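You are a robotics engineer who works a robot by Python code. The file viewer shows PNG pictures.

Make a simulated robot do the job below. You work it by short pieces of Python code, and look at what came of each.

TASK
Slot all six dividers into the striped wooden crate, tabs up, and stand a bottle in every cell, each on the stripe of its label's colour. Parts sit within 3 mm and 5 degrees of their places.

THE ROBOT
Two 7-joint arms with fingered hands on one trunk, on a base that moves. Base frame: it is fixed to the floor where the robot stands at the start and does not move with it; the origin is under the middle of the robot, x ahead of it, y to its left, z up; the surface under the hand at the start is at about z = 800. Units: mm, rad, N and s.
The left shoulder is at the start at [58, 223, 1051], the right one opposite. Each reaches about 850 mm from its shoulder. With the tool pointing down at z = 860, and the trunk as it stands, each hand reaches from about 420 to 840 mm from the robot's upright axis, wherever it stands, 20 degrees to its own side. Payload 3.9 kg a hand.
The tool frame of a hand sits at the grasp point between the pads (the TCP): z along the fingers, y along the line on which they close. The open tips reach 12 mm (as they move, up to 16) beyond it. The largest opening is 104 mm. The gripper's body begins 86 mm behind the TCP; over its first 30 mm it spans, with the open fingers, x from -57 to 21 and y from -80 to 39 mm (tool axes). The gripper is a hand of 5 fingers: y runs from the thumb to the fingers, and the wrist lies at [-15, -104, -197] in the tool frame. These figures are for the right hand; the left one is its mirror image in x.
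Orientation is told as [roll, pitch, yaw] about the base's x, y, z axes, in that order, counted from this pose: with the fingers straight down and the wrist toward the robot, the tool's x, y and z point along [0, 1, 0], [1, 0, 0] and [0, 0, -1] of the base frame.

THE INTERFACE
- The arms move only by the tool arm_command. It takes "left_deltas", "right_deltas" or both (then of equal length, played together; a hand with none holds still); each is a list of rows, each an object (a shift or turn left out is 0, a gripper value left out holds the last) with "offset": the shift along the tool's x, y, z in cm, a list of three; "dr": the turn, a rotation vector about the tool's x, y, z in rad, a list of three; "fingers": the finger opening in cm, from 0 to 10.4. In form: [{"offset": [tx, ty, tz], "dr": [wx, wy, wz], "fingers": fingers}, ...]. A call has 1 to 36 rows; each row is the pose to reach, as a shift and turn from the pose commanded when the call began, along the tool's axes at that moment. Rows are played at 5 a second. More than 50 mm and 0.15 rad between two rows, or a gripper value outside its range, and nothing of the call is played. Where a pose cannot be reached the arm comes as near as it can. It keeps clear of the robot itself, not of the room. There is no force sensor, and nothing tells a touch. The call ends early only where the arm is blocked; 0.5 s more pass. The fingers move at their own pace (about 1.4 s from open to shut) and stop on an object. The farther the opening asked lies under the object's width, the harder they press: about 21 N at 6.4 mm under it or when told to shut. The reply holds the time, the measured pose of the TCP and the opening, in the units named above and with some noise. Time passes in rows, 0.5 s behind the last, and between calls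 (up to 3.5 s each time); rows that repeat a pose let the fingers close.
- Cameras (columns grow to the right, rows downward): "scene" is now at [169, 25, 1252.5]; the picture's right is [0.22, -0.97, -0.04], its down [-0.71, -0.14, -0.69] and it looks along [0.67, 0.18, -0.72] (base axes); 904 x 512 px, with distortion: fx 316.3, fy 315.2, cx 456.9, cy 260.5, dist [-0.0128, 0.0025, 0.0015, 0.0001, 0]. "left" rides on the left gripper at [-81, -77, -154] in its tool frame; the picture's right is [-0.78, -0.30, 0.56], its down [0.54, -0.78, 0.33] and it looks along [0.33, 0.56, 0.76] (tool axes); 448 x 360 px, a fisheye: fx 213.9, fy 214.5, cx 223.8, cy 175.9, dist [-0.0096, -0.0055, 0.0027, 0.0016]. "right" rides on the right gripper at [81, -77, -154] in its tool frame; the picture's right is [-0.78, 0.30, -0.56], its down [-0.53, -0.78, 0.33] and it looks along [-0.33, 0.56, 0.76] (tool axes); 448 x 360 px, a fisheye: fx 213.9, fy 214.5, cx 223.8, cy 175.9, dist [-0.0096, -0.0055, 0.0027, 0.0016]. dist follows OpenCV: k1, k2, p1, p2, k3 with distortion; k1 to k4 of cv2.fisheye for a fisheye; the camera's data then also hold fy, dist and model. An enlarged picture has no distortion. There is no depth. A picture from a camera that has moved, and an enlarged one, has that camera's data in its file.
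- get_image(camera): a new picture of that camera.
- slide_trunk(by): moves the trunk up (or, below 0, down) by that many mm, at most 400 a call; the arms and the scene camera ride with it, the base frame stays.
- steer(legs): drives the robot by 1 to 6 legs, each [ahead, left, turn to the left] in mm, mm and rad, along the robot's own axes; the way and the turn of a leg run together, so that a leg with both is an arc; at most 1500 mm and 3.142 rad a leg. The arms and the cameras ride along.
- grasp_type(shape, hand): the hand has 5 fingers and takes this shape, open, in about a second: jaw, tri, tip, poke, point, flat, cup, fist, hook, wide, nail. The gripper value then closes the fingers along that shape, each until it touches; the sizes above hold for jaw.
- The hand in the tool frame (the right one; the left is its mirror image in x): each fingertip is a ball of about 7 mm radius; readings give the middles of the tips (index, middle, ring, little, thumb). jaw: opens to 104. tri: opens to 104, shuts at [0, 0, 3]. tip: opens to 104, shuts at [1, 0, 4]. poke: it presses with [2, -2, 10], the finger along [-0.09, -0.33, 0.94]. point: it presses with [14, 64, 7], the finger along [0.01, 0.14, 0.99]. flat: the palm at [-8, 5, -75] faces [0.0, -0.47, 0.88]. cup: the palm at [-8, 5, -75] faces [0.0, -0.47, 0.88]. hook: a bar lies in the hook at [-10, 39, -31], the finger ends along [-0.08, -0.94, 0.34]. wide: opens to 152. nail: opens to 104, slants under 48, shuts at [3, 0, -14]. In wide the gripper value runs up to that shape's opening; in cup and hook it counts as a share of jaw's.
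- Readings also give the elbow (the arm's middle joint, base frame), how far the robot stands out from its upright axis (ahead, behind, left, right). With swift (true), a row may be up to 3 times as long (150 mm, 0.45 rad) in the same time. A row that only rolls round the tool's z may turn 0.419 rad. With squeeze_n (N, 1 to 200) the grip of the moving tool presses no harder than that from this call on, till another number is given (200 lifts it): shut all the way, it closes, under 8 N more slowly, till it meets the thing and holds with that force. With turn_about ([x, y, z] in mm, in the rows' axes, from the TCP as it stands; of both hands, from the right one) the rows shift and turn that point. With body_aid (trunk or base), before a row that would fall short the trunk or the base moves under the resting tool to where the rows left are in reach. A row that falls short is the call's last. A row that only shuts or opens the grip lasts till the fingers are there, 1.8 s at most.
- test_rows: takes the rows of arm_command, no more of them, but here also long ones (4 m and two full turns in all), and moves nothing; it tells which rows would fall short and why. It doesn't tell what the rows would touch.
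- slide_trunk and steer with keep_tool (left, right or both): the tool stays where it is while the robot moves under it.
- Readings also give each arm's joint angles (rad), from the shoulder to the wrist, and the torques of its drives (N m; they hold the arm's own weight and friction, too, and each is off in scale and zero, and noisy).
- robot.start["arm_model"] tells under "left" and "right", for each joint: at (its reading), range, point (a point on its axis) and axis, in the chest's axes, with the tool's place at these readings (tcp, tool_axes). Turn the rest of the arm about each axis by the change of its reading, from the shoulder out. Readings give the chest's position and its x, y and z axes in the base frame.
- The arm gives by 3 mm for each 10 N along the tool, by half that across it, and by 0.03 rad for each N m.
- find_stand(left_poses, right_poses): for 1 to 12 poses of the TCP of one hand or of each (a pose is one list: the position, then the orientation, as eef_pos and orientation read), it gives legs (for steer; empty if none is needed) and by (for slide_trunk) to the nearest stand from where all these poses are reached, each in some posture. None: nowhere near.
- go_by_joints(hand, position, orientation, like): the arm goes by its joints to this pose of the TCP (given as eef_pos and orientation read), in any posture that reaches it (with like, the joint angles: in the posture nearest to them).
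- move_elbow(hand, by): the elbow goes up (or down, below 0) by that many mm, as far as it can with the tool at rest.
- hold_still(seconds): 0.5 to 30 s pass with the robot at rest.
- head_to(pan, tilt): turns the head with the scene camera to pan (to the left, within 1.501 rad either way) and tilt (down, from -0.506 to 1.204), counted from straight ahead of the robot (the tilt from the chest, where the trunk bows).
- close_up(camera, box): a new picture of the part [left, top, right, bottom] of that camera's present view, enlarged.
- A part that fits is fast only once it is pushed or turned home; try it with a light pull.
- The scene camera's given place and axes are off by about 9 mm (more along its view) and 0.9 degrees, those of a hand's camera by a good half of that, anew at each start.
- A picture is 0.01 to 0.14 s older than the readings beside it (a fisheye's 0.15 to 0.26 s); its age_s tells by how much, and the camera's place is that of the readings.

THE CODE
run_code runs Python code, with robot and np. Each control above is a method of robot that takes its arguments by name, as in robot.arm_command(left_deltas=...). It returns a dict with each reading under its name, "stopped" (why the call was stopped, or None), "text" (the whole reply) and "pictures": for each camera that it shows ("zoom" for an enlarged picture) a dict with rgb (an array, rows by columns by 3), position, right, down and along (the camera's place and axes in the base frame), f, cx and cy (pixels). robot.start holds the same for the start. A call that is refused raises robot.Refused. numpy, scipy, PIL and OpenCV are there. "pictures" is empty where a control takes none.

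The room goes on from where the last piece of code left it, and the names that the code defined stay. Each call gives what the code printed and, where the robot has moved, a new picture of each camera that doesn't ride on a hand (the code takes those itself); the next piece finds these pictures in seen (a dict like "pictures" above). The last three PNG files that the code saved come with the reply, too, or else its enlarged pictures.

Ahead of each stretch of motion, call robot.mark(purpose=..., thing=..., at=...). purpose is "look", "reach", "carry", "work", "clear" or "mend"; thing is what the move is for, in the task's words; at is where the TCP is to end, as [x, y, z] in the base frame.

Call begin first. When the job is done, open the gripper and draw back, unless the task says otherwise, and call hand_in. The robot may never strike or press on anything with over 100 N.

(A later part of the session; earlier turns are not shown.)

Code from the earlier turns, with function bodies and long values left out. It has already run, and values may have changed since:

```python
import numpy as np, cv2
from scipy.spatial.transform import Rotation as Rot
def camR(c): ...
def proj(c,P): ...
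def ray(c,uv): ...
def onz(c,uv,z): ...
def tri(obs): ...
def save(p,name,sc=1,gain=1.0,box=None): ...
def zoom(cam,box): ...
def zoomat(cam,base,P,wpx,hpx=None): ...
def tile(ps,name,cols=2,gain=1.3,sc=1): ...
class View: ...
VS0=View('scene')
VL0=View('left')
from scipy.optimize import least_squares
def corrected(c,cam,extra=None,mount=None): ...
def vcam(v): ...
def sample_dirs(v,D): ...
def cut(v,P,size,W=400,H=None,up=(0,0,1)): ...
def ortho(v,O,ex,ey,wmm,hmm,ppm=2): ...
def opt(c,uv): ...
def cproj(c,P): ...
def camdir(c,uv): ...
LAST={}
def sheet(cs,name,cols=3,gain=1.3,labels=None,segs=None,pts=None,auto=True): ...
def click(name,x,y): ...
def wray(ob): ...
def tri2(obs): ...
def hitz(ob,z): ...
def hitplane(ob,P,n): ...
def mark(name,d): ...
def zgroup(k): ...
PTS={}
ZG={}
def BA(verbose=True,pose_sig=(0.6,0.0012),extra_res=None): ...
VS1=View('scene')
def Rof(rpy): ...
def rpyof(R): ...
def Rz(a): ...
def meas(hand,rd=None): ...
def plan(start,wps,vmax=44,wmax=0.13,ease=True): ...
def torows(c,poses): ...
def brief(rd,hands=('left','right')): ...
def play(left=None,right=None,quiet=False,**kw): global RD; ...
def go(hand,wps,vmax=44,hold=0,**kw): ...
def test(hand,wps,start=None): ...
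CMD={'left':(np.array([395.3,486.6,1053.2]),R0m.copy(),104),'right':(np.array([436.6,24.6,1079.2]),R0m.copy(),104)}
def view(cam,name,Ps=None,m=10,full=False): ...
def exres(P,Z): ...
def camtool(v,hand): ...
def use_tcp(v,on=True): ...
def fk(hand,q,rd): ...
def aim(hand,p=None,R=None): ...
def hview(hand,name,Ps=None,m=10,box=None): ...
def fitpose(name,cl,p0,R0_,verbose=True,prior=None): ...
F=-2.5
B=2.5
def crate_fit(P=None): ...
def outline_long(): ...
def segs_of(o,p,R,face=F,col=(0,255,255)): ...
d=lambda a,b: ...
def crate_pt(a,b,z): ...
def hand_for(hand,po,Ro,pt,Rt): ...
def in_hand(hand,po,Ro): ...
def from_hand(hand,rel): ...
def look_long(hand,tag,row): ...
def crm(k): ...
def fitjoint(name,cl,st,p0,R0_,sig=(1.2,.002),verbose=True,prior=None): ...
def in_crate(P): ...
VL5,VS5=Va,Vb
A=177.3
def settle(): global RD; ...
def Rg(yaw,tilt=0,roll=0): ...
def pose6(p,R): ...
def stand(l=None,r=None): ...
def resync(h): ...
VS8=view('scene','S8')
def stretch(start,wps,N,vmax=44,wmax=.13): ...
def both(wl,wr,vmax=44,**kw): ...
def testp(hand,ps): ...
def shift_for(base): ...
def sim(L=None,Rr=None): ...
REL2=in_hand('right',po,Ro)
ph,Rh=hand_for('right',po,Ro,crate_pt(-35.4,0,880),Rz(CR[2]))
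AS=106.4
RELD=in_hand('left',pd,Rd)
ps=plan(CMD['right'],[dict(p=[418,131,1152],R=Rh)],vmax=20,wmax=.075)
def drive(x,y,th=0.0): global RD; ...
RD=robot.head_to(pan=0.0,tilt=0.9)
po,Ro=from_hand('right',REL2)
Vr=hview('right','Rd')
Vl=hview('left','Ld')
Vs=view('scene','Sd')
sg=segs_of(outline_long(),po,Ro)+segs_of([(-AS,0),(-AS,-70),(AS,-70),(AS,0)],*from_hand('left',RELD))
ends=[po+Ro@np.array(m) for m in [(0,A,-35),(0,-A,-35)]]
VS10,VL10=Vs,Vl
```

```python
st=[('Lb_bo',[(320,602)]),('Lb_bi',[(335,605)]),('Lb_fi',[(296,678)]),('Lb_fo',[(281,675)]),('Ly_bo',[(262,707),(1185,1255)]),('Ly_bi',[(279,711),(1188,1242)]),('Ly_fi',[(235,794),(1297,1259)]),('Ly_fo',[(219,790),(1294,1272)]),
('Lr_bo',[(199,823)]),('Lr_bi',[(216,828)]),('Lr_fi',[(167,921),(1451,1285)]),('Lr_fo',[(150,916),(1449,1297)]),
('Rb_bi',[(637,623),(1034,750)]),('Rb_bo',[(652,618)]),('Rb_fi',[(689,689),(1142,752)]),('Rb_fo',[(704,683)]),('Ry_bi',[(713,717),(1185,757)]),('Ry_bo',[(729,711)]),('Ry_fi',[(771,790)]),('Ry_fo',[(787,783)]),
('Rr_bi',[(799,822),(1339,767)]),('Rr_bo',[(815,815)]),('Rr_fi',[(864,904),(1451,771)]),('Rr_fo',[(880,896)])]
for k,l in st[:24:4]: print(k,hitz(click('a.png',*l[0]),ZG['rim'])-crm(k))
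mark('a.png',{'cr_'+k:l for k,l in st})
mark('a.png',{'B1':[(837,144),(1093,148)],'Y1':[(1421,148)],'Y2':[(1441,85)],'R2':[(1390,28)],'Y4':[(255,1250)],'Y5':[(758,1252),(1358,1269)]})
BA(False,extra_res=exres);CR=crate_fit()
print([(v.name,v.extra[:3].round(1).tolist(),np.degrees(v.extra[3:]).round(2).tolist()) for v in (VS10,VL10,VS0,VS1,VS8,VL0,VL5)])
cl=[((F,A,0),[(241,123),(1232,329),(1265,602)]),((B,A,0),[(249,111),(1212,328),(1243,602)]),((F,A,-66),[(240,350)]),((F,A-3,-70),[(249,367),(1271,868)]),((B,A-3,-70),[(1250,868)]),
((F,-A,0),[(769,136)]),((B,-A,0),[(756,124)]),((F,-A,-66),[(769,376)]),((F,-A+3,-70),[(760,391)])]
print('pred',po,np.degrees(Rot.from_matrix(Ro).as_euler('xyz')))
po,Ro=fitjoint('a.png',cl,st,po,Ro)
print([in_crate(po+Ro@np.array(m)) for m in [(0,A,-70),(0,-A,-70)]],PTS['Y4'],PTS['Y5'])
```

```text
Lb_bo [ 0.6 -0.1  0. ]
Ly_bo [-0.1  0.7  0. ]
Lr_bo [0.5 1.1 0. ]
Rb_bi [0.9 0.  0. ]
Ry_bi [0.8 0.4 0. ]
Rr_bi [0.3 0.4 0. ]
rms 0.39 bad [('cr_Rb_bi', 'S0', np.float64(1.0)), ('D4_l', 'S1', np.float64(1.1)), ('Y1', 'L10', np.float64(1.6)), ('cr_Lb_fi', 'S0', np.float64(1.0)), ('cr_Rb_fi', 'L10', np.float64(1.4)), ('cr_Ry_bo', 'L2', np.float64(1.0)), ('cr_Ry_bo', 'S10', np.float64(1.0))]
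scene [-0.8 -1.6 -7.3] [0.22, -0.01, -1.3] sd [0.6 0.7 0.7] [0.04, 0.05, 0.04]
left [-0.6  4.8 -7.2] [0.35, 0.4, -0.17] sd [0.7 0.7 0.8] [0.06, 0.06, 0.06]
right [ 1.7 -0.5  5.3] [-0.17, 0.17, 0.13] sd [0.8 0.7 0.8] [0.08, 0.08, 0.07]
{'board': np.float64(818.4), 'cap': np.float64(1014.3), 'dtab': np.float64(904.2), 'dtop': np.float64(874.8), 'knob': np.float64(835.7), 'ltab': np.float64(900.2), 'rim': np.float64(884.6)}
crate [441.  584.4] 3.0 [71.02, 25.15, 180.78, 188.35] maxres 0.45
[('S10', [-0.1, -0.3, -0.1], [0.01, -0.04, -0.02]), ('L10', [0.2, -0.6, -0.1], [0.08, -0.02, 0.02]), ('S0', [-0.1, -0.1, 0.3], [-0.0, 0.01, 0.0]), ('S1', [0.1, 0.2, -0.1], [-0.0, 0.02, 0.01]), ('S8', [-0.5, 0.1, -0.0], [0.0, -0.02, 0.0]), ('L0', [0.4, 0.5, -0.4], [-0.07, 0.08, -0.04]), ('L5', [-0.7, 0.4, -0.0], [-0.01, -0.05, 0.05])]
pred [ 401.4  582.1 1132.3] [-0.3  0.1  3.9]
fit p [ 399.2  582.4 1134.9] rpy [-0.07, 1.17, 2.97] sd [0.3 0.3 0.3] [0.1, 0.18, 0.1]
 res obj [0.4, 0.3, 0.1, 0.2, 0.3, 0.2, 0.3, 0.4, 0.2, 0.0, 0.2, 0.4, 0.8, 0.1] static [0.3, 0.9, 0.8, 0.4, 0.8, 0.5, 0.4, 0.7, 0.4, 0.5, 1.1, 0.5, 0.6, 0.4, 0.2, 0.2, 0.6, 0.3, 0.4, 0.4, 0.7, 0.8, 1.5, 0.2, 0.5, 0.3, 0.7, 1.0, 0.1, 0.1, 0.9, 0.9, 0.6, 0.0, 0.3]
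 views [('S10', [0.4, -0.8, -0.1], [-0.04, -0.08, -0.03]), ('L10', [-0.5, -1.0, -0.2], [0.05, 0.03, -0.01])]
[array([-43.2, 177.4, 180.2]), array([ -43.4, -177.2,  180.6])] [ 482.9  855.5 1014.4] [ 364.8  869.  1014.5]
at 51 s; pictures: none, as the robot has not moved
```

```python
A=177.5
REL2=in_hand('right',po,Ro)
ph,Rh=hand_for('right',po,Ro,crate_pt(-35.5,0,ZG['rim']+78),Rz(CR[2]));print(ph,np.degrees(rpyof(Rh)))
a=aim('right',ph,Rh)
go('right',[dict(p=a['p']+[0,0,30],R=a['R'],v=30),dict(p=a['p'],v=14)],quiet=True);settle();brief(RD,['right']);print(RD['right_fingertips'],RD['right_joint angles'],RD['left_fingertips'])
po,Ro=from_hand('right',REL2);print([in_crate(po+Ro@np.array(m)) for m in [(0,A,-70),(0,-A,-70)]])
PL=crate_pt(-35.5,177,890);PR=crate_pt(-35.5,-177,890)
def look2(tag):
    Vs=view('scene','S'+tag,[[PL+[-50,0,-20],PL+[50,0,90]],[PR+[-50,0,-20],PR+[50,0,90]]],12)
    Vl=hview('left','L'+tag,[[PL+[-50,0,-20],PL+[50,0,90],PR+[-50,0,-20],PR+[50,0,90]]],8)
    Vr=hview('right','R'+tag,[[PR+[-50,0,-20],PR+[50,0,90]],[PL+[0,-70,50]]],10)
    sheet([cut(Vs,PL+[0,0,28],130,530),cut(Vs,PR+[0,0,28],130,530),cut(Vl,PL+[0,0,28],130,530),cut(Vr,PL+[0,-70,40],170,530),cut(Vr,PR+[0,0,28],130,530),cut(Vl,PR+[0,0,28],150,530)],'a.png')
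    return Vs,Vl,Vr
Vs,Vl,Vr=look2('11')
```

```text
[402.6 580.3 979.3] [  6.1 -17.2 -65.1]
right pos [402.9 582.2 979.7] rpy deg [6.19, -17.13, -65.32] grip 0.1 | err [0.3 1.9 0.4] [0.12, -0.05, -0.23] elbow [347.8, 440.6, 1273.2]
t 53.0 stopped None base [17.8, 598.6, 0.01] chest [-5.0, 599.6, 1208.5]
[[8.8, 5.6, 3.8], [-11.1, 6.4, 2.9], [-27.4, 3.2, 1.2], [-41.9, 5.0, -12.4], [-2.5, 1.5, 0.0]] [1.822, -0.14, -1.997, 1.766, -1.669, 2.0, -0.15] [[-1.1, 8.4, 4.0], [11.3, 8.1, 3.7], [27.3, 3.4, -0.4], [42.1, 5.5, -12.1], [1.5, -6.0, 1.6]]
[array([-34.2, 179.5,   8.8]), array([ -35.7, -175.5,    8. ])]
at 53 s; pictures: scene, a.png
```

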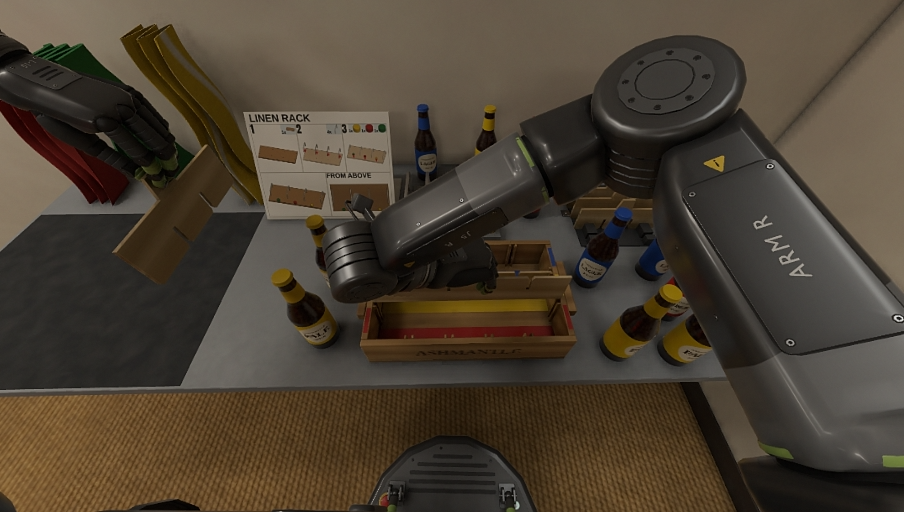

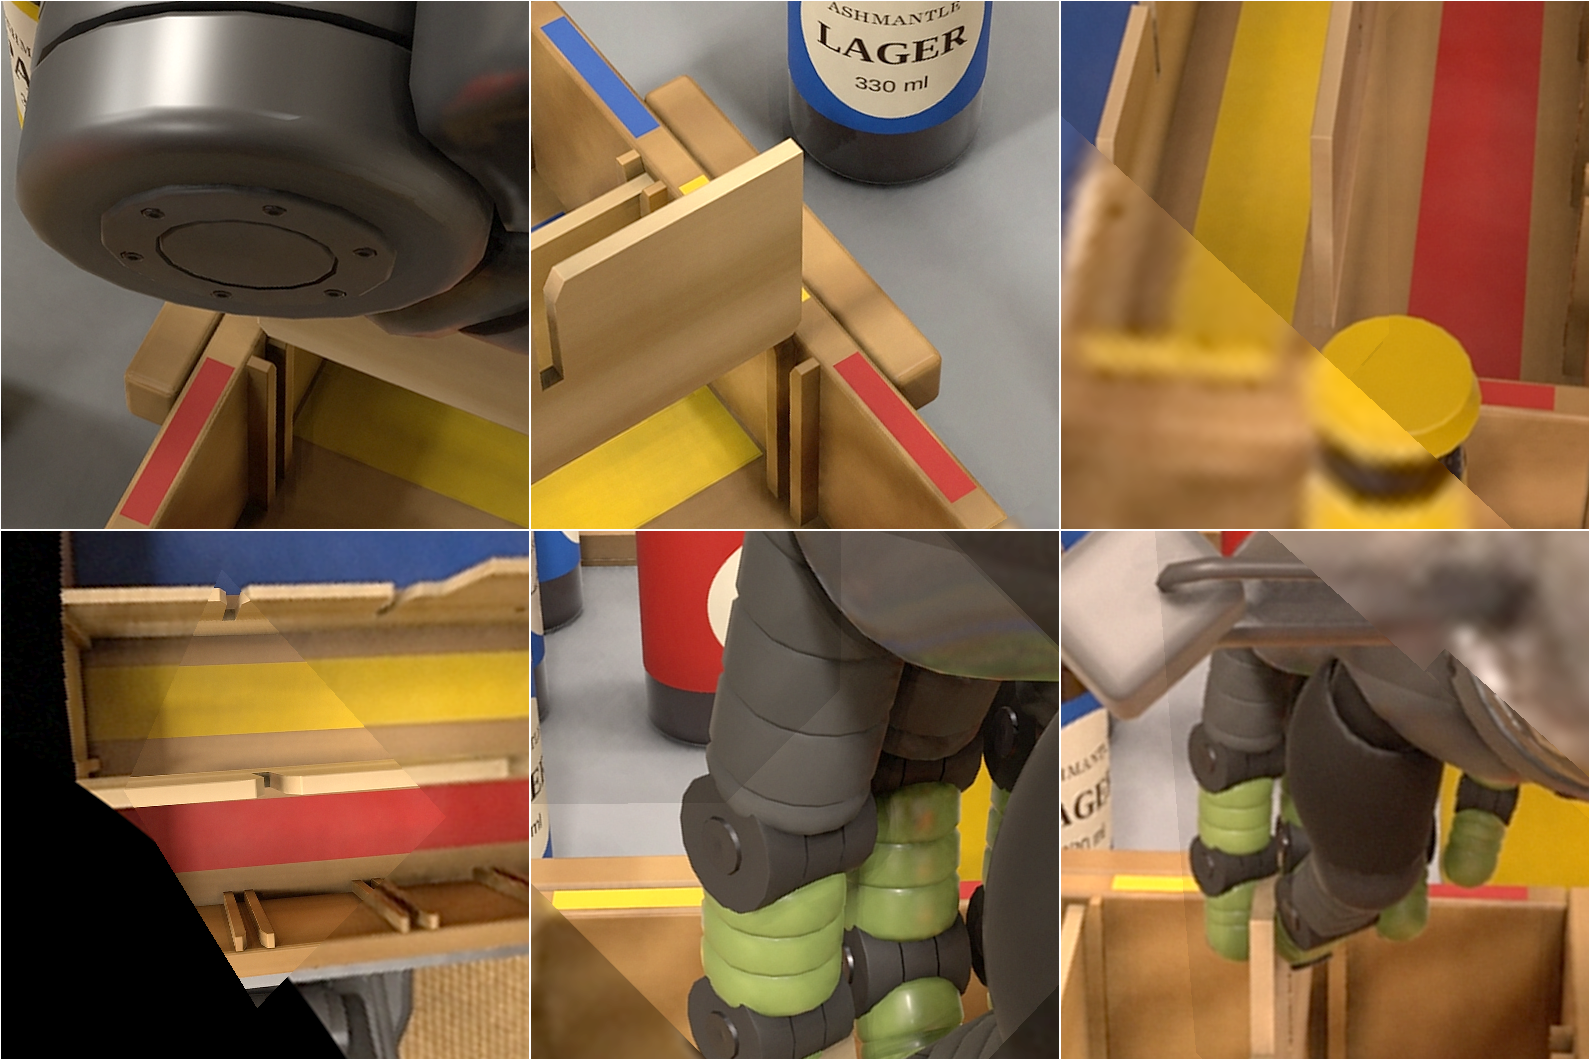

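```python
Vl.coverP([crm('Ly_bo'),crm('Lr_fo'),crm('Ly_fo')],10)
cs=LAST['a.png'][0]
sheet([cut(Vs,PL+[0,0,5],90,530),cs[1],cut(Vl,PL+[0,0,28],130,530),cut(Vr,PL+[0,-70,50],110,530),cut(Vl,crate_pt(-35,-30,960),110,530),cut(Vs,crate_pt(-35,-100,930),110,530)],'a.png')
```

```text
at 53 s; pictures: a.png
```

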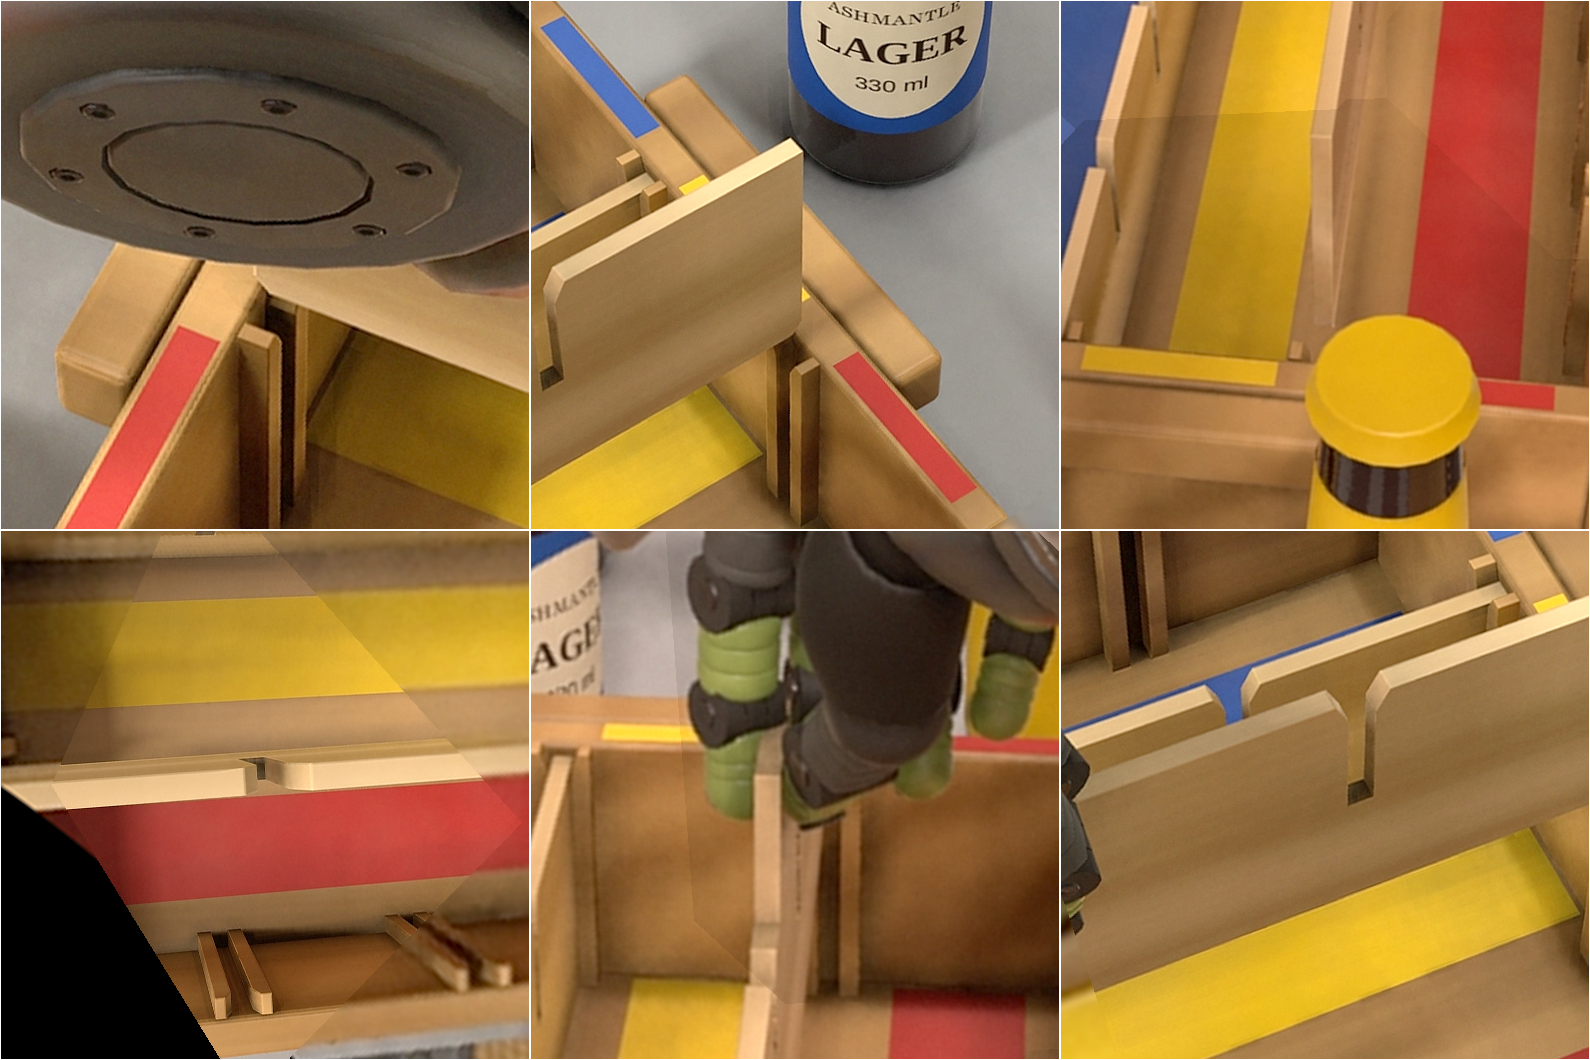

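```python
cl=[((F,A-3,-70),[(270,294),(1334,326)]),((B,A-3,-70),[(1315,326)]),((F,-A,0),[(804,150)]),((B,-A,0),[(792,137)]),((F,-A,-66),[(801,320)]),((F,-A+3,-70),[(793,337)]),
((B,A,0),[(1311,137)]),((F,A,0),[(1332,138)]),((B,112.5,0),[(244,767)]),((F,112.5,0),[(247,795)]),((B,100.5,0),[(311,762)]),((F,100.5,0),[(312,790)]),((B,15,30),[(755,773)]),((F,15,30),[(780,773)]),((F,-112.5,0),[(1390,688)]),((F,-109.5,-35),[(1374,797)])]
st=[('Lr_bo',[(179,325)]),('Lr_bi',[(220,341)]),('Rb_bi',[(541,28)]),('Rb_bo',[(562,18)]),('Rb_fi',[(636,139)]),('Rb_fo',[(659,126)]),('Rr_bi',[(833,365)]),('Rr_bo',[(858,352)]),('Rr_fi',[(950,503)]),('Rr_fo',[(976,488)]),
('Ly_bi',[(1087,346)]),('Ly_bo',[(1081,369)]),('Ly_fi',[(1278,363)]),('Ly_fo',[(1274,386)]),('Lr_fi',[(1554,386)]),('Lr_fo',[(1553,410)]),('Ry_bi',[(602,740)]),('Ry_bo',[(604,724)])]
po,Ro=fitjoint('a.png',cl,st,po,Ro)
print([in_crate(po+Ro@np.array(m)) for m in [(0,A,-70),(0,-A,-70),(0,A,0),(0,-A,0)]])
```

```text
fit p [405.8 582.6 963.4] rpy [0.01, 0.48, 3.21] sd [0.2 0.3 0.4] [0.1, 0.18, 0.08]
 res obj [0.1, 0.2, 0.2, 0.4, 0.5, 0.5, 0.4, 0.4, 0.2, 0.2, 0.1, 0.1, 0.1, 0.2, 0.5, 0.1, 0.3] static [0.1, 0.1, 0.3, 0.5, 0.2, 0.4, 0.2, 0.4, 0.5, 0.2, 0.4, 0.3, 0.1, 0.1, 0.4, 0.2, 0.4, 0.2]
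 views [('S11', [-1.0, -0.1, -0.0], [0.05, 0.06, 0.01]), ('L11', [0.0, -0.9, -1.9], [0.06, 0.01, 0.11]), ('R11', [1.7, 0.3, 0.6], [0.0, 0.03, -0.02])]
[array([-36.5, 177.6,   8.9]), array([ -35.2, -177.4,    8.8]), array([-35.9, 177.6,  78.9]), array([ -34.6, -177.4,   78.8])]
at 53 s; pictures: none, as the robot has not moved
```

```python
REL2=in_hand('right',po,Ro)
ph,Rh=hand_for('right',po,Ro,crate_pt(-35.5,0,ZG['rim']+74),Rz(CR[2]))
a=aim('right',ph,Rh)
go('right',[dict(**a,v=5),dict(p=a['p']+[0,0,-15],v=5)],quiet=True); settle(); brief(RD,['right']); print(RD['right_fingertips'])
po,Ro=from_hand('right',REL2);print([in_crate(po+Ro@np.array(m)) for m in [(0,A,-70),(0,-A,-70)]])
Vs=view('scene','S12',[[PL+[-50,0,-20],PL+[50,0,60]],[PR+[-50,0,-20],PR+[50,0,70]]],12)
Vl=hview('left','L12',[[PL+[-50,0,-20],PL+[50,0,70]]],12)
sheet([cut(Vs,PL+[0,0,-10],90,530),cut(Vs,PR+[0,0,20],120,530),cut(Vl,PL+[0,0,20],120,530)],'a.png',pts=[po+Ro@np.array(m) for m in [(F,A,0),(F,-A,0)]])
```

```text
right pos [402.4 581.  959.8] rpy deg [6.53, -17.42, -65.43] grip 0.1 | err [0.2 0.7 0.4] [-0.01, 0.01, -0.03] elbow [353.9, 441.9, 1253.9]
t 54.9 stopped None base [17.8, 598.5, 0.01] chest [-5.1, 599.6, 1209.1]
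[[8.8, 5.6, 3.8], [-11.1, 6.4, 2.9], [-27.4, 3.2, 1.2], [-41.9, 5.0, -12.4], [-2.5, 1.5, 0.0]]
[array([-36.4, 176.2, -11.4]), array([ -35.1, -178.8,  -10.6])]
at 55 s; pictures: scene, a.png
```

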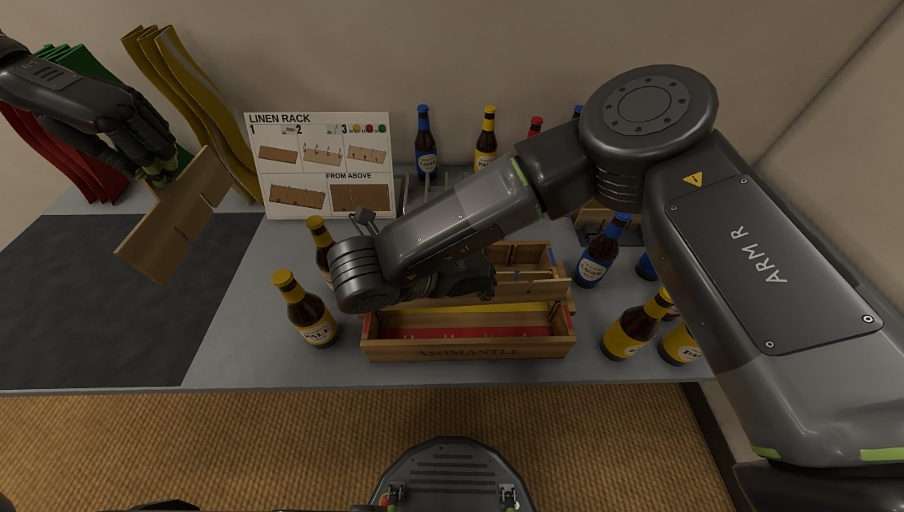

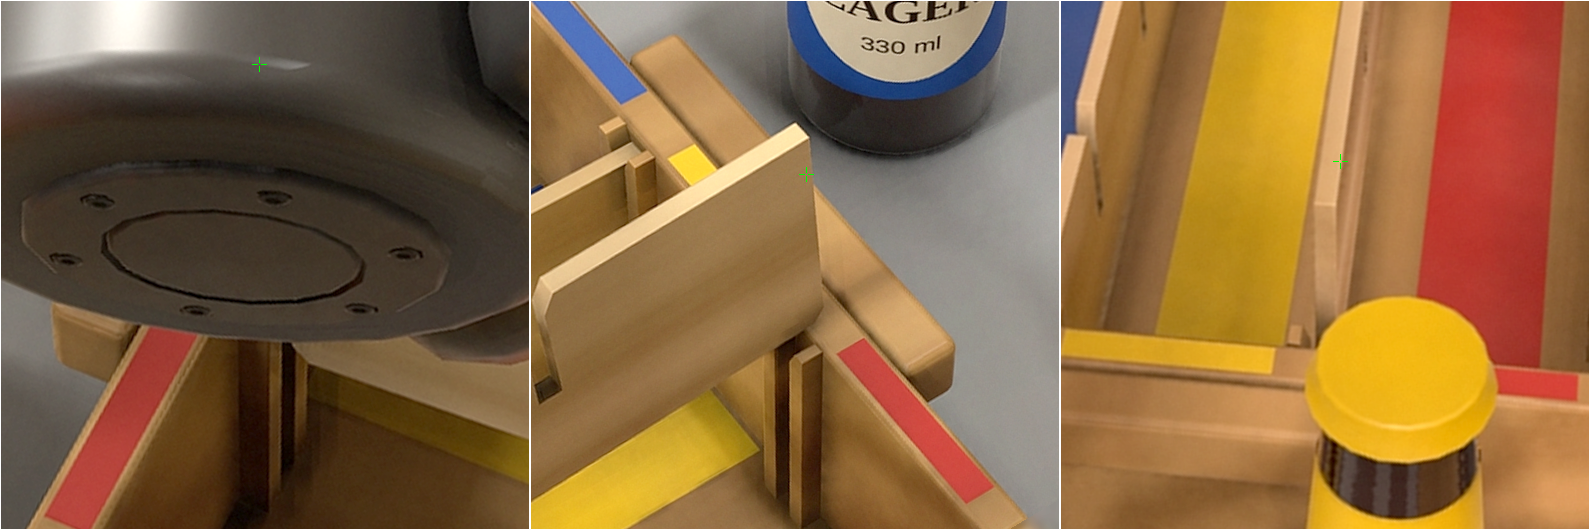

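```python
cl=[((F,-A,0),[(809,137)]),((B,-A,0),[(795,123)]),((F,-A,-66),[(823,307)]),((F,-A+3,-70),[(815,324)]),((F,-112.5,0),[(552,289)]),((F,-109.5,-35),[(561,388)]),((B,A,0),[(1314,205)]),((F,A,0),[(1336,205)])]
st=[('Rb_fi',[(621,105)]),('Rb_fo',[(645,92)]),('Ry_bi',[(667,156)]),('Ry_bo',[(693,143)]),('Rr_bi',[(835,353)]),('Rr_bo',[(862,339)]),('Rr_fi',[(967,504)]),('Rr_fo',[(994,489)]),('Ly_fi',[(1275,349)]),('Ly_fo',[(1272,374)]),('Lr_fi',[(1579,374)]),('Lr_fo',[(1577,401)])]
pin=po+Ro@np.array([0,-3.5,18.5])
po2,Ro2=fitjoint('a.png',cl,st,po,Ro,prior=lambda p,R:(p+R@np.array([0,-3.5,18.5])-pin)/np.array([1,1,1.]))
print([in_crate(po2+Ro2@np.array(m)) for m in [(0,A-3,-70),(0,-A+3,-70),(0,A,0),(0,-A,0),(0,-3.5,18.5)]],in_crate(pin))
o=ortho(VS10,crate_pt(-35.5,-178,ZG['rim']),-Rz(CR[2])[:,1],-Rz(CR[2])[:,0],50,50,10);o2=ortho(VS10,crate_pt(-35.5,178,ZG['rim']),-Rz(CR[2])[:,1],-Rz(CR[2])[:,0],50,50,10)
sheet([o2,o],'b.png',pts=[crate_pt(-35.5,s*178,ZG['rim']) for s in(1,-1)])
```

```text
fit p [405.9 580.6 942.4] rpy [-4.32, -0.01, 3.3] sd [0.4 0.4 0.8] [0.12, 0.32, 0.11]
 res obj [0.2, 0.2, 0.3, 0.3, 0.7, 0.2, 0.3, 0.1] static [0.2, 0.5, 0.4, 0.2, 0.1, 0.3, 0.2, 0.3, 0.1, 0.2, 0.4, 0.2]
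 views [('S12', [-0.5, 0.1, 1.0], [0.0, 0.04, -0.07]), ('L12', [-0.1, -0.6, -0.8], [0.06, 0.01, 0.04])]
[array([-36.1, 166.8, -25.1]), array([ -34.3, -181.2,    1.2]), array([-36.2, 175. ,  44.5]), array([ -34.3, -179. ,   71.2]), array([-35.3,  -4.1,  76.6])] [-35.7  -4.6  77.5]
at 55 s; pictures: b.png
```

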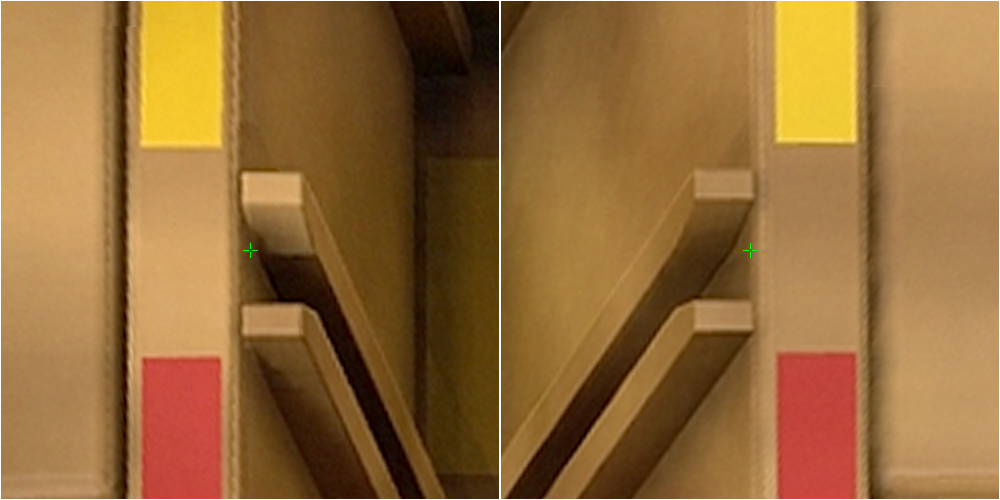

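```python
robot.mark(purpose='mend',thing='second long divider, caught on the rim',at=[402.5,581,976])
REL2=in_hand('right',po2,Ro2)
p1,R1_=hand_for('right',po2,Ro2,crate_pt(-35.5,-5,ZG['rim']+77),Rz(CR[2]))
p2,_=hand_for('right',po2,Ro2,crate_pt(-35.5,0,ZG['rim']+78),Rz(CR[2]))
a1=aim('right',p1,R1_);a2=aim('right',p2,R1_);print(p2,np.degrees(rpyof(R1_)))
wp=[dict(**a1,v=7),dict(**a2,v=4),dict(p=a2['p']+[0,0,-4],v=4)]
testp('right',plan(CMD['right'],wp+[dict(p=a2['p']+[0,0,-88])]))
go('right',wp,quiet=True); settle(); brief(RD,['right']); print(RD['right_fingertips'],RD['right_joint angles'])
po,Ro=from_hand('right',REL2);print([in_crate(po+Ro@np.array(m)) for m in [(0,A,-70),(0,-A,-70)]])
def look3(tag):
    Vs=view('scene','S'+tag,[[PL+[-50,0,-20],PL+[50,0,60]],[PR+[-50,0,-20],PR+[50,0,80]]],12)
    Vl=hview('left','L'+tag,[[PL+[-50,0,-20],PL+[50,0,80],PL+[0,-200,90]]],12)
    Vr=hview('right','R'+tag,[[PL+[0,-70,60],PL+[-70,-70,0],PL+[70,-70,0]]],10)
    sheet([cut(Vs,PL+[-15,0,-10],100,600),cut(Vs,PR+[0,0,25],110,600),cut(Vl,PL+[0,0,25],120,600),cut(Vr,PL+[0,-70,50],130,600)],'a.png',cols=2)
    return Vs,Vl,Vr
Vs,Vl,Vr=look3('13')
```

```text
[402.1 581.7 979.9] [  8.1 -13.4 -66.2]
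right 8 every row is in reach
right pos [403.3 581.5 975.7] rpy deg [8.25, -13.46, -66.12] grip 0.1 | err [1.4 0.6 0.1] [-0.04, -0.13, 0.04] elbow [358.5, 424.1, 1265.8]
t 57.2 stopped None base [17.8, 598.6, 0.01] chest [-5.1, 601.5, 1210.4]
[[8.8, 5.6, 3.8], [-11.1, 6.4, 2.9], [-27.4, 3.2, 1.2], [-41.9, 5.0, -12.4], [-2.5, 1.5, 0.0]] [1.777, -0.086, -1.951, 1.806, -1.723, 2.0, -0.115]
[array([-34.3, 177.2,   3.7]), array([ -33.9, -177.8,    3.9])]
at 57 s; pictures: scene, a.png
```

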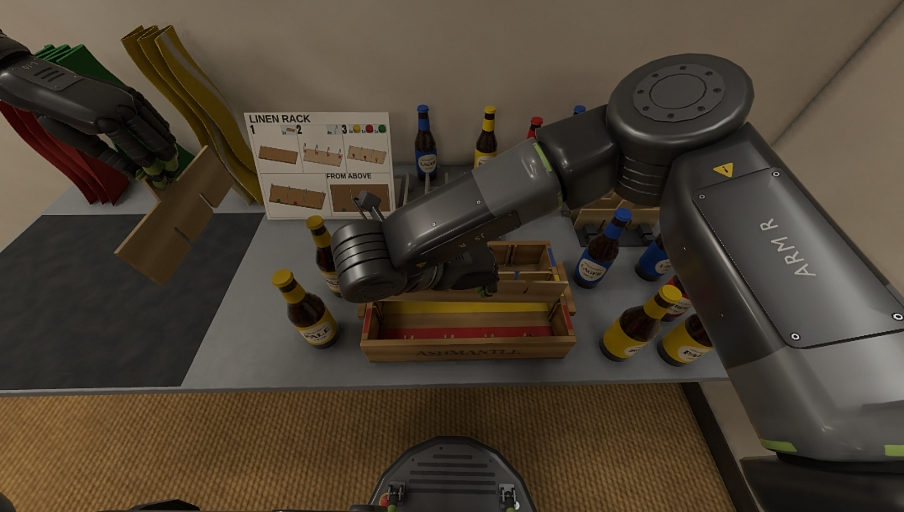

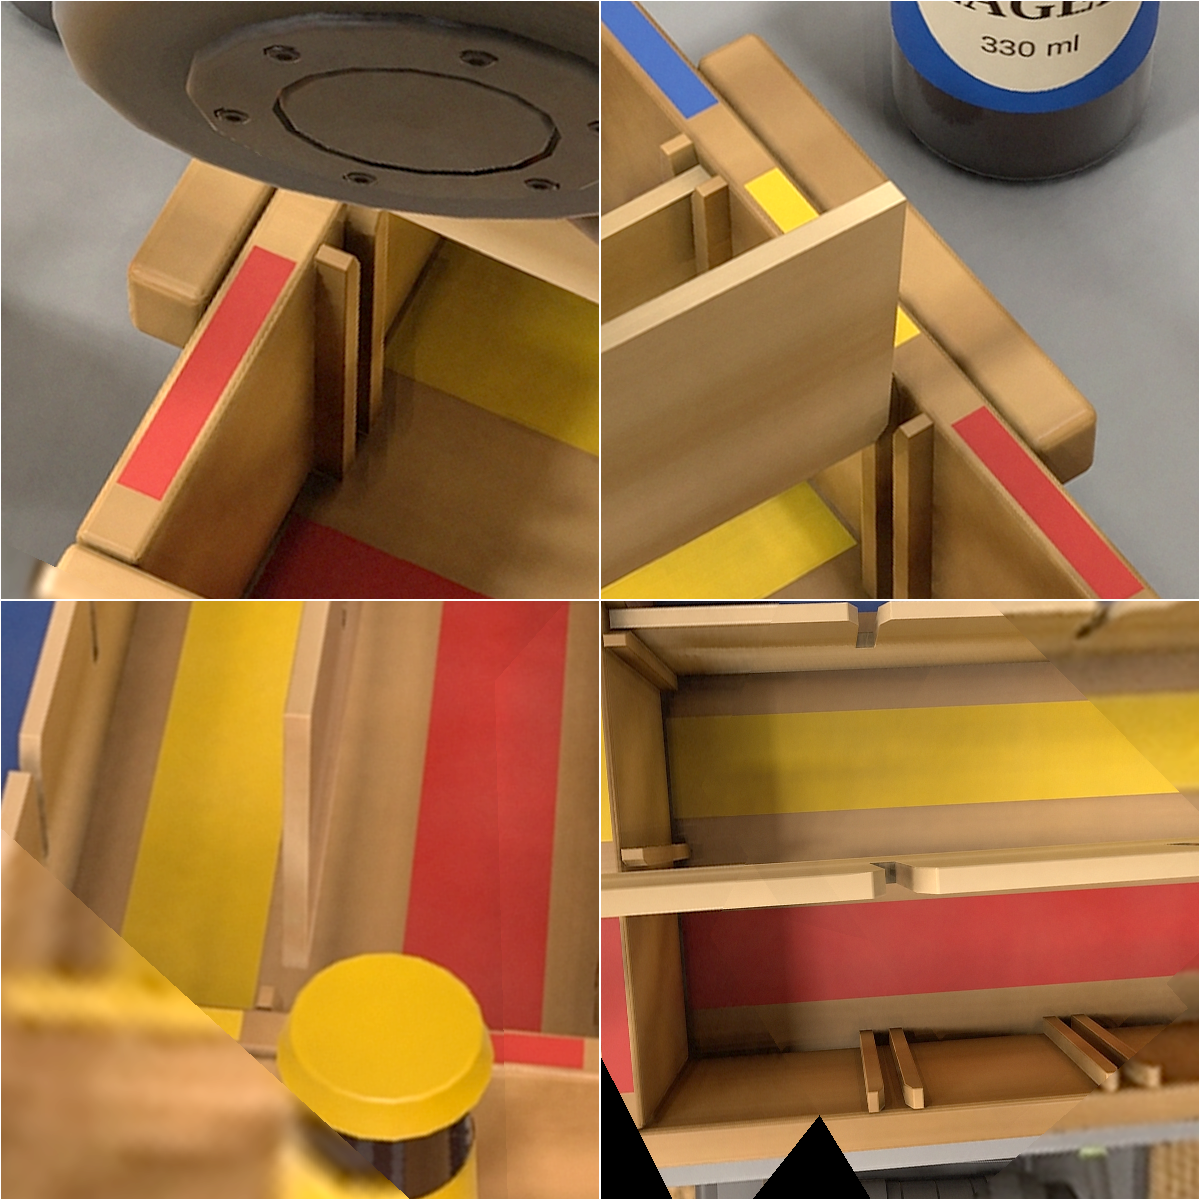

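```python
cl=[((F,-A,0),[(906,198)]),((B,-A,0),[(891,181)]),((F,-A,-66),[(886,425)]),((F,-A+3,-70),[(877,442)]),((B,A,0),[(284,714)]),((F,A,0),[(308,714)]),((B,A-3,-70),[(283,966)]),((F,A-3,-70),[(307,967)]),
((B,112.5,0),[(872,871)]),((F,112.5,0),[(875,896)]),((B,100.5,0),[(938,868)]),((F,100.5,0),[(939,893)])]
st=[('Rb_fi',[(686,120)]),('Rb_fo',[(717,104)]),('Ry_bi',[(744,185)]),('Ry_bo',[(774,168)]),('Ry_fo',[(919,332)]),('Rr_bi',[(951,425)]),('Rr_bo',[(983,406)]),('Rr_fo',[(1143,589)]),
('Lr_bo',[(254,245)]),('Lr_bi',[(296,263)]),('Lr_fi',[(161,500),(586,1038),(632,1092)]),('Lr_fo',[(116,485),(584,1068)]),('Ly_fi',[(243,1010),(610,840)]),('Ly_fo',[(239,1041)])]
po2,Ro2=fitjoint('a.png',cl,st,po,Ro)
print([in_crate(po2+Ro2@np.array(m)) for m in [(0,A,-66),(0,-A,-66),(0,A,0),(0,-A,0),(0,-3.5,18.5)]],in_crate(po+Ro@np.array([0,-3.5,18.5])))
```

```text
fit p [405.6 583.2 957.5] rpy [3.32, -0.15, 3.15] sd [0.4 0.4 0.7] [0.12, 0.2, 0.11]
 res obj [0.2, 0.2, 0.7, 0.3, 0.3, 0.3, 0.2, 0.1, 0.3, 0.3, 0.3, 0.1] static [0.2, 0.3, 0.2, 0.1, 0.3, 0.3, 0.2, 0.1, 0.2, 0.1, 0.5, 0.4, 0.1, 0.2, 0.1, 0.1, 0.2, 0.6]
 views [('S13', [-0.5, -0.2, -0.1], [0.03, 0.02, 0.06]), ('L13', [0.2, -0.6, -0.0], [0.07, 0.01, 0.09]), ('R13', [1.5, 1.3, 0.7], [-0.01, 0.04, -0.06])]
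[array([-35.8, 181.6,  17.3]), array([ -34.8, -172.8,   -3.3]), array([-35.9, 177.8,  83.2]), array([ -34.9, -176.6,   62.6]), array([-35.5,  -4. ,  91.2])] [-34.3  -3.7  92.3]
at 57 s; pictures: none, as the robot has not moved
```

```python
REL2=in_hand('right',po2,Ro2)
Q=np.array([0,-A,-66.])
def wp_for(roll,b,z):
    Rt=Rz(CR[2])@Rot.from_euler('x',np.radians(roll)).as_matrix()
    pt=crate_pt(-35.5,b,ZG['rim']+z)-Rt@Q
    return aim('right',*hand_for('right',po2,Ro2,pt,Rt))
wp=[dict(**wp_for(2,-177.7,-4),v=3),dict(**wp_for(1,-177.7,-13),v=3),dict(**wp_for(0,-177.5,-19),v=3)]
go('right',wp,quiet=True); settle(); brief(RD,['right']); print(RD['right_fingertips'],RD['right_joint angles'])
po,Ro=from_hand('right',REL2);print([in_crate(po+Ro@np.array(m)) for m in [(0,A,-66),(0,-A,-66)]])
Vs,Vl,Vr=look3('14')
sheet(LAST['a.png'][0],'a.png',cols=2,pts=[po+Ro@np.array(m) for m in [(F,A,0),(F,-A,0)]])
```

```text
right pos [401.8 582.8 950.1] rpy deg [6.65, -16.1, -65.6] grip 0.1 | err [-0.   1.4  0.4] [0.24, 0.25, 0.29] elbow [353.1, 436.6, 1244.2]
t 59.9 stopped None base [17.8, 598.6, 0.01] chest [-5.1, 601.6, 1210.4]
[[8.8, 5.6, 3.8], [-11.1, 6.4, 2.9], [-27.4, 3.2, 1.2], [-41.9, 5.0, -12.4], [-2.5, 1.5, 0.0]] [1.728, -0.134, -2.012, 1.745, -1.744, 1.998, -0.124]
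[array([-38.2, 178.9, -17.8]), array([ -36.7, -176.1,  -19.7])]
at 60 s; pictures: scene, a.png
```

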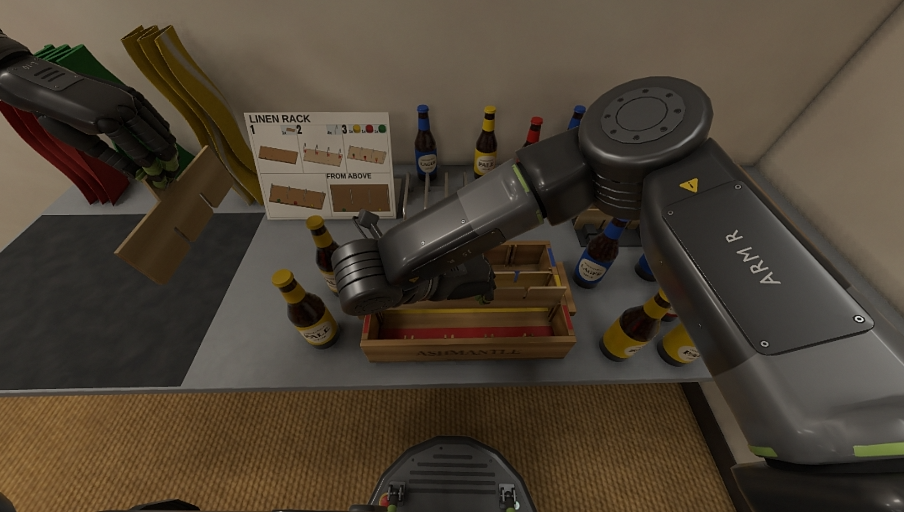

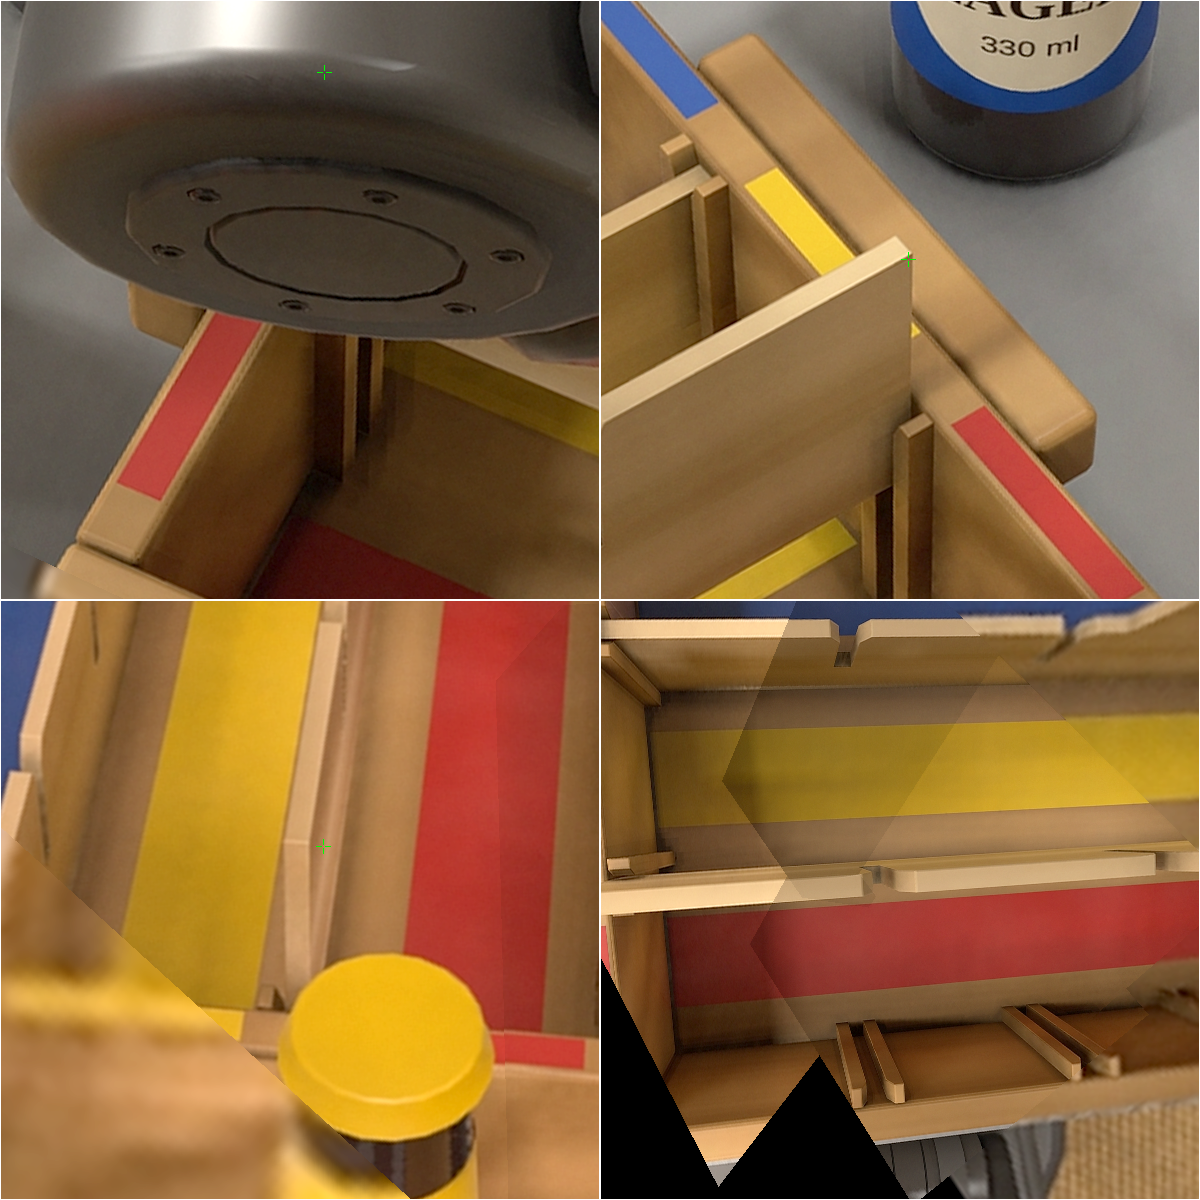

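```python
robot.mark(purpose='carry',thing='second long divider',at=[403,582,897])
c=CMD['right'][0];Rc=Rz(np.radians(-.2))@CMD['right'][1]
go('right',[dict(p=c+[1.5,-1,-10],R=Rc,v=7),dict(p=c+[1.5,-1,-45],v=10),dict(p=c+[1.5,-1,-56.5],v=4)],quiet=True); settle(); brief(RD,['right']); print(RD['right_fingertips'])
po,Ro=from_hand('right',REL2);print([in_crate(po+Ro@np.array(m)) for m in [(0,A,0),(0,-A,0)]])
Vs=view('scene','S15',[[PL+[-50,0,-80],PL+[50,0,20]],[PR+[-50,0,-80],PR+[50,0,30]]],12)
Vl=hview('left','L15',[[PL+[-50,0,-20],PL+[80,0,0],PL+[0,-200,30]]],12)
Vr=hview('right','R15',[[PL+[0,-70,0],PL+[-70,-70,0],PL+[70,-70,0]]],10)
sheet([cut(Vs,PR+[0,10,-25],130,530),cut(Vl,PL+[25,-30,0],140,530),cut(Vr,PL+[0,-70,-10],170,530)],'a.png',pts=[crate_pt(-38,s*A,ZG['rim']-5.5) for s in (1,-1)])
```

```text
right pos [404.1 581.4 896.7] rpy deg [7.28, -16.5, -66.58] grip 0.1 | err [0.8 1.  3.5] [0.12, -0.47, -0.3] elbow [356.3, 440.4, 1194.0]
t 62.6 stopped None base [17.8, 598.6, 0.01] chest [-5.8, 601.1, 1210.8]
[[8.8, 4.5, 4.2], [-10.4, 7.5, 3.4], [-27.4, 3.2, 1.2], [-41.9, 5.0, -12.4], [-4.4, 2.1, 0.3]]
[array([-32.9, 176.9,  -5.7]), array([ -36.3, -178.1,   -6.6])]
at 63 s; pictures: scene, a.png
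```

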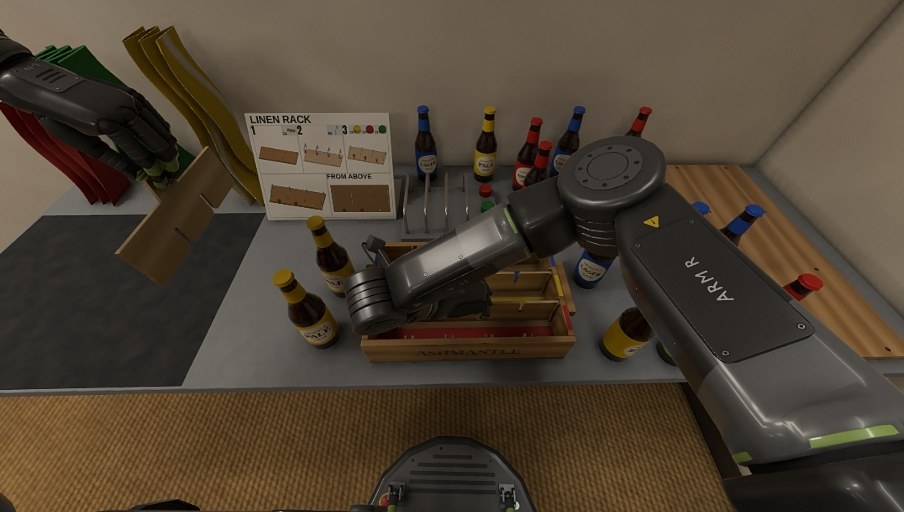

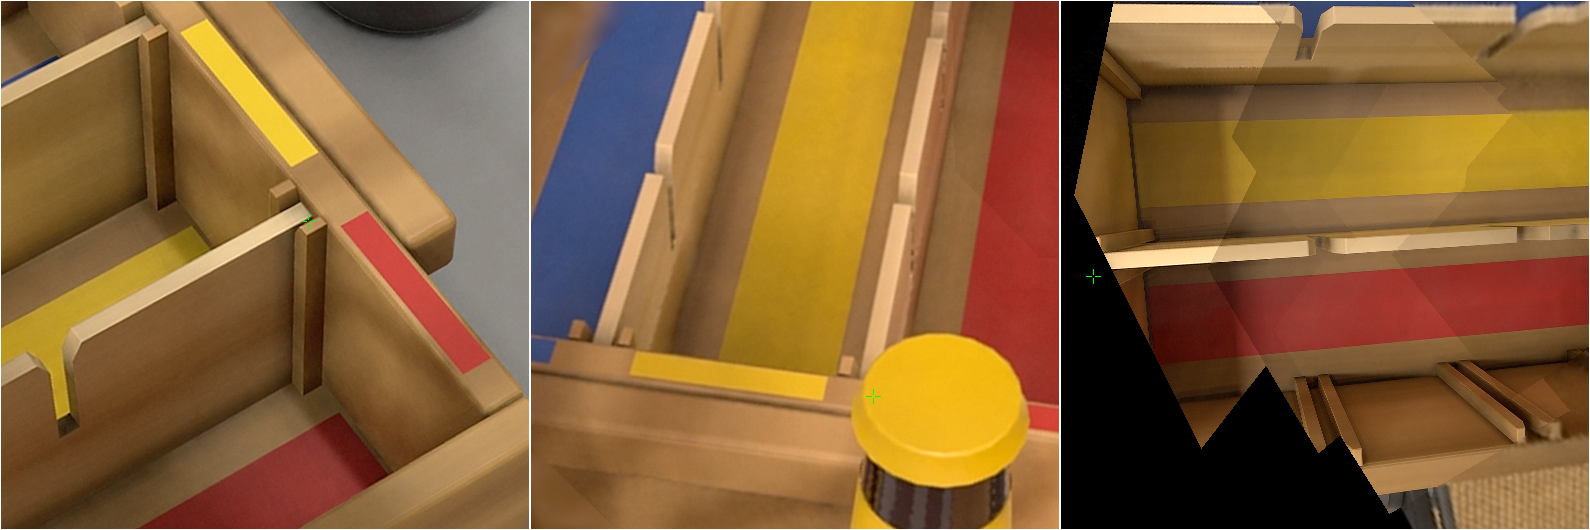

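```python
robot.mark(purpose='clear',thing='second long divider',at=[420,560,1100])
c=CMD['right'][0];Rc=CMD['right'][1]
ps=[(c+[0,0,3],Rc,0),(c+[0,0,3],Rc,10),(c+[0,0,4],Rc,18),(c+[0,0,8],Rc,18),(c+[0,0,24],Rc,18)]
ps+=plan(ps[-1],[dict(p=c+[0,0,70],r=30),dict(p=[450,500,1130],R=Rg(-35,6),f=20)],vmax=42)
testp('right',ps)
play(right=ps);print(RD['right_joint angles'])
RNG=np.array(robot.start['arm_model']['right']['range'])
def ik(hand,p,R,q0,rd=None,wq=.02,elb=None):
    rd=rd or RD; q0=np.array(q0,float)
    def res(q):
        P,Q,pts=fk(hand,q,rd); o=[(P-p)/10,Rot.from_matrix(Q@R.T).as_rotvec()*20,(q-q0)*wq]
        if elb is not None: o.append([(pts[3][2]-elb)/100])
        return np.concatenate(o)
    s=least_squares(res,np.clip(q0,RNG[:,0]+.01,RNG[:,1]-.01),bounds=(RNG[:,0],RNG[:,1]))
    P,Q,pts=fk(hand,s.x,rd); return s.x,np.linalg.norm(P-p),pts
pk=np.array([560,380,1200.]);Rk=Rg(3,3)
np.set_printoptions(precision=2)
for q0 in ([0.665,1.302,-0.11,1.384,1.382,-1.3,-0.197],[1.4,.8,-1.2,1.4,1.2,-1.4,.8],[1.9,.4,-1.6,1.7,1.4,-1.6,1.5]):
    q,e,pts=ik('right',pk,Rk,q0);print(q,e.round(1),pts[3])
    qs=np.array(RD['right_joint angles'])
    print(np.array([fk('right',qs+(q-qs)*t,RD)[0] for t in np.linspace(0,1,7)]).round(0).tolist())
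np.set_printoptions(precision=1)
```

```text
right 12 every row is in reach
right pos [ 448.9  500.6 1130.2] rpy deg [0.06, -6.19, -35.01] grip 18.3 | err [-1.1  0.6  0.2] [-0.06, -0.19, -0.0] elbow [289.6, 269.7, 1388.3]
t 66.1 stopped None base [17.8, 598.5, 0.01] chest [-4.8, 599.9, 1208.2]
[2.231, 0.396, -1.892, 2.023, -1.696, 1.689, -1.014]
[ 1.37  0.57 -0.59  1.68  0.86 -1.9   0.57] 0.0 [ 315.09  208.54 1163.56]
[[448.0, 499.0, 1131.0], [367.0, 680.0, 1152.0], [345.0, 768.0, 1329.0], [446.0, 703.0, 1493.0], [589.0, 556.0, 1490.0], [641.0, 437.0, 1345.0], [560.0, 380.0, 1200.0]]
[ 1.69  0.79 -1.12  1.68  1.19 -1.6   0.75] 0.0 [ 278.16  156.31 1241.67]
[[448.0, 499.0, 1131.0], [379.0, 644.0, 1137.0], [377.0, 732.0, 1277.0], [477.0, 695.0, 1415.0], [602.0, 568.0, 1425.0], [640.0, 446.0, 1316.0], [560.0, 380.0, 1200.0]]
[ 1.97  0.84 -1.52  1.68  1.36 -1.39  0.82] 0.0 [ 253.28  145.69 1296.41]
[[448.0, 499.0, 1131.0], [385.0, 621.0, 1128.0], [388.0, 708.0, 1244.0], [485.0, 687.0, 1368.0], [601.0, 573.0, 1389.0], [636.0, 450.0, 1301.0], [560.0, 380.0, 1200.0]]
at 66 s; pictures: scene
```

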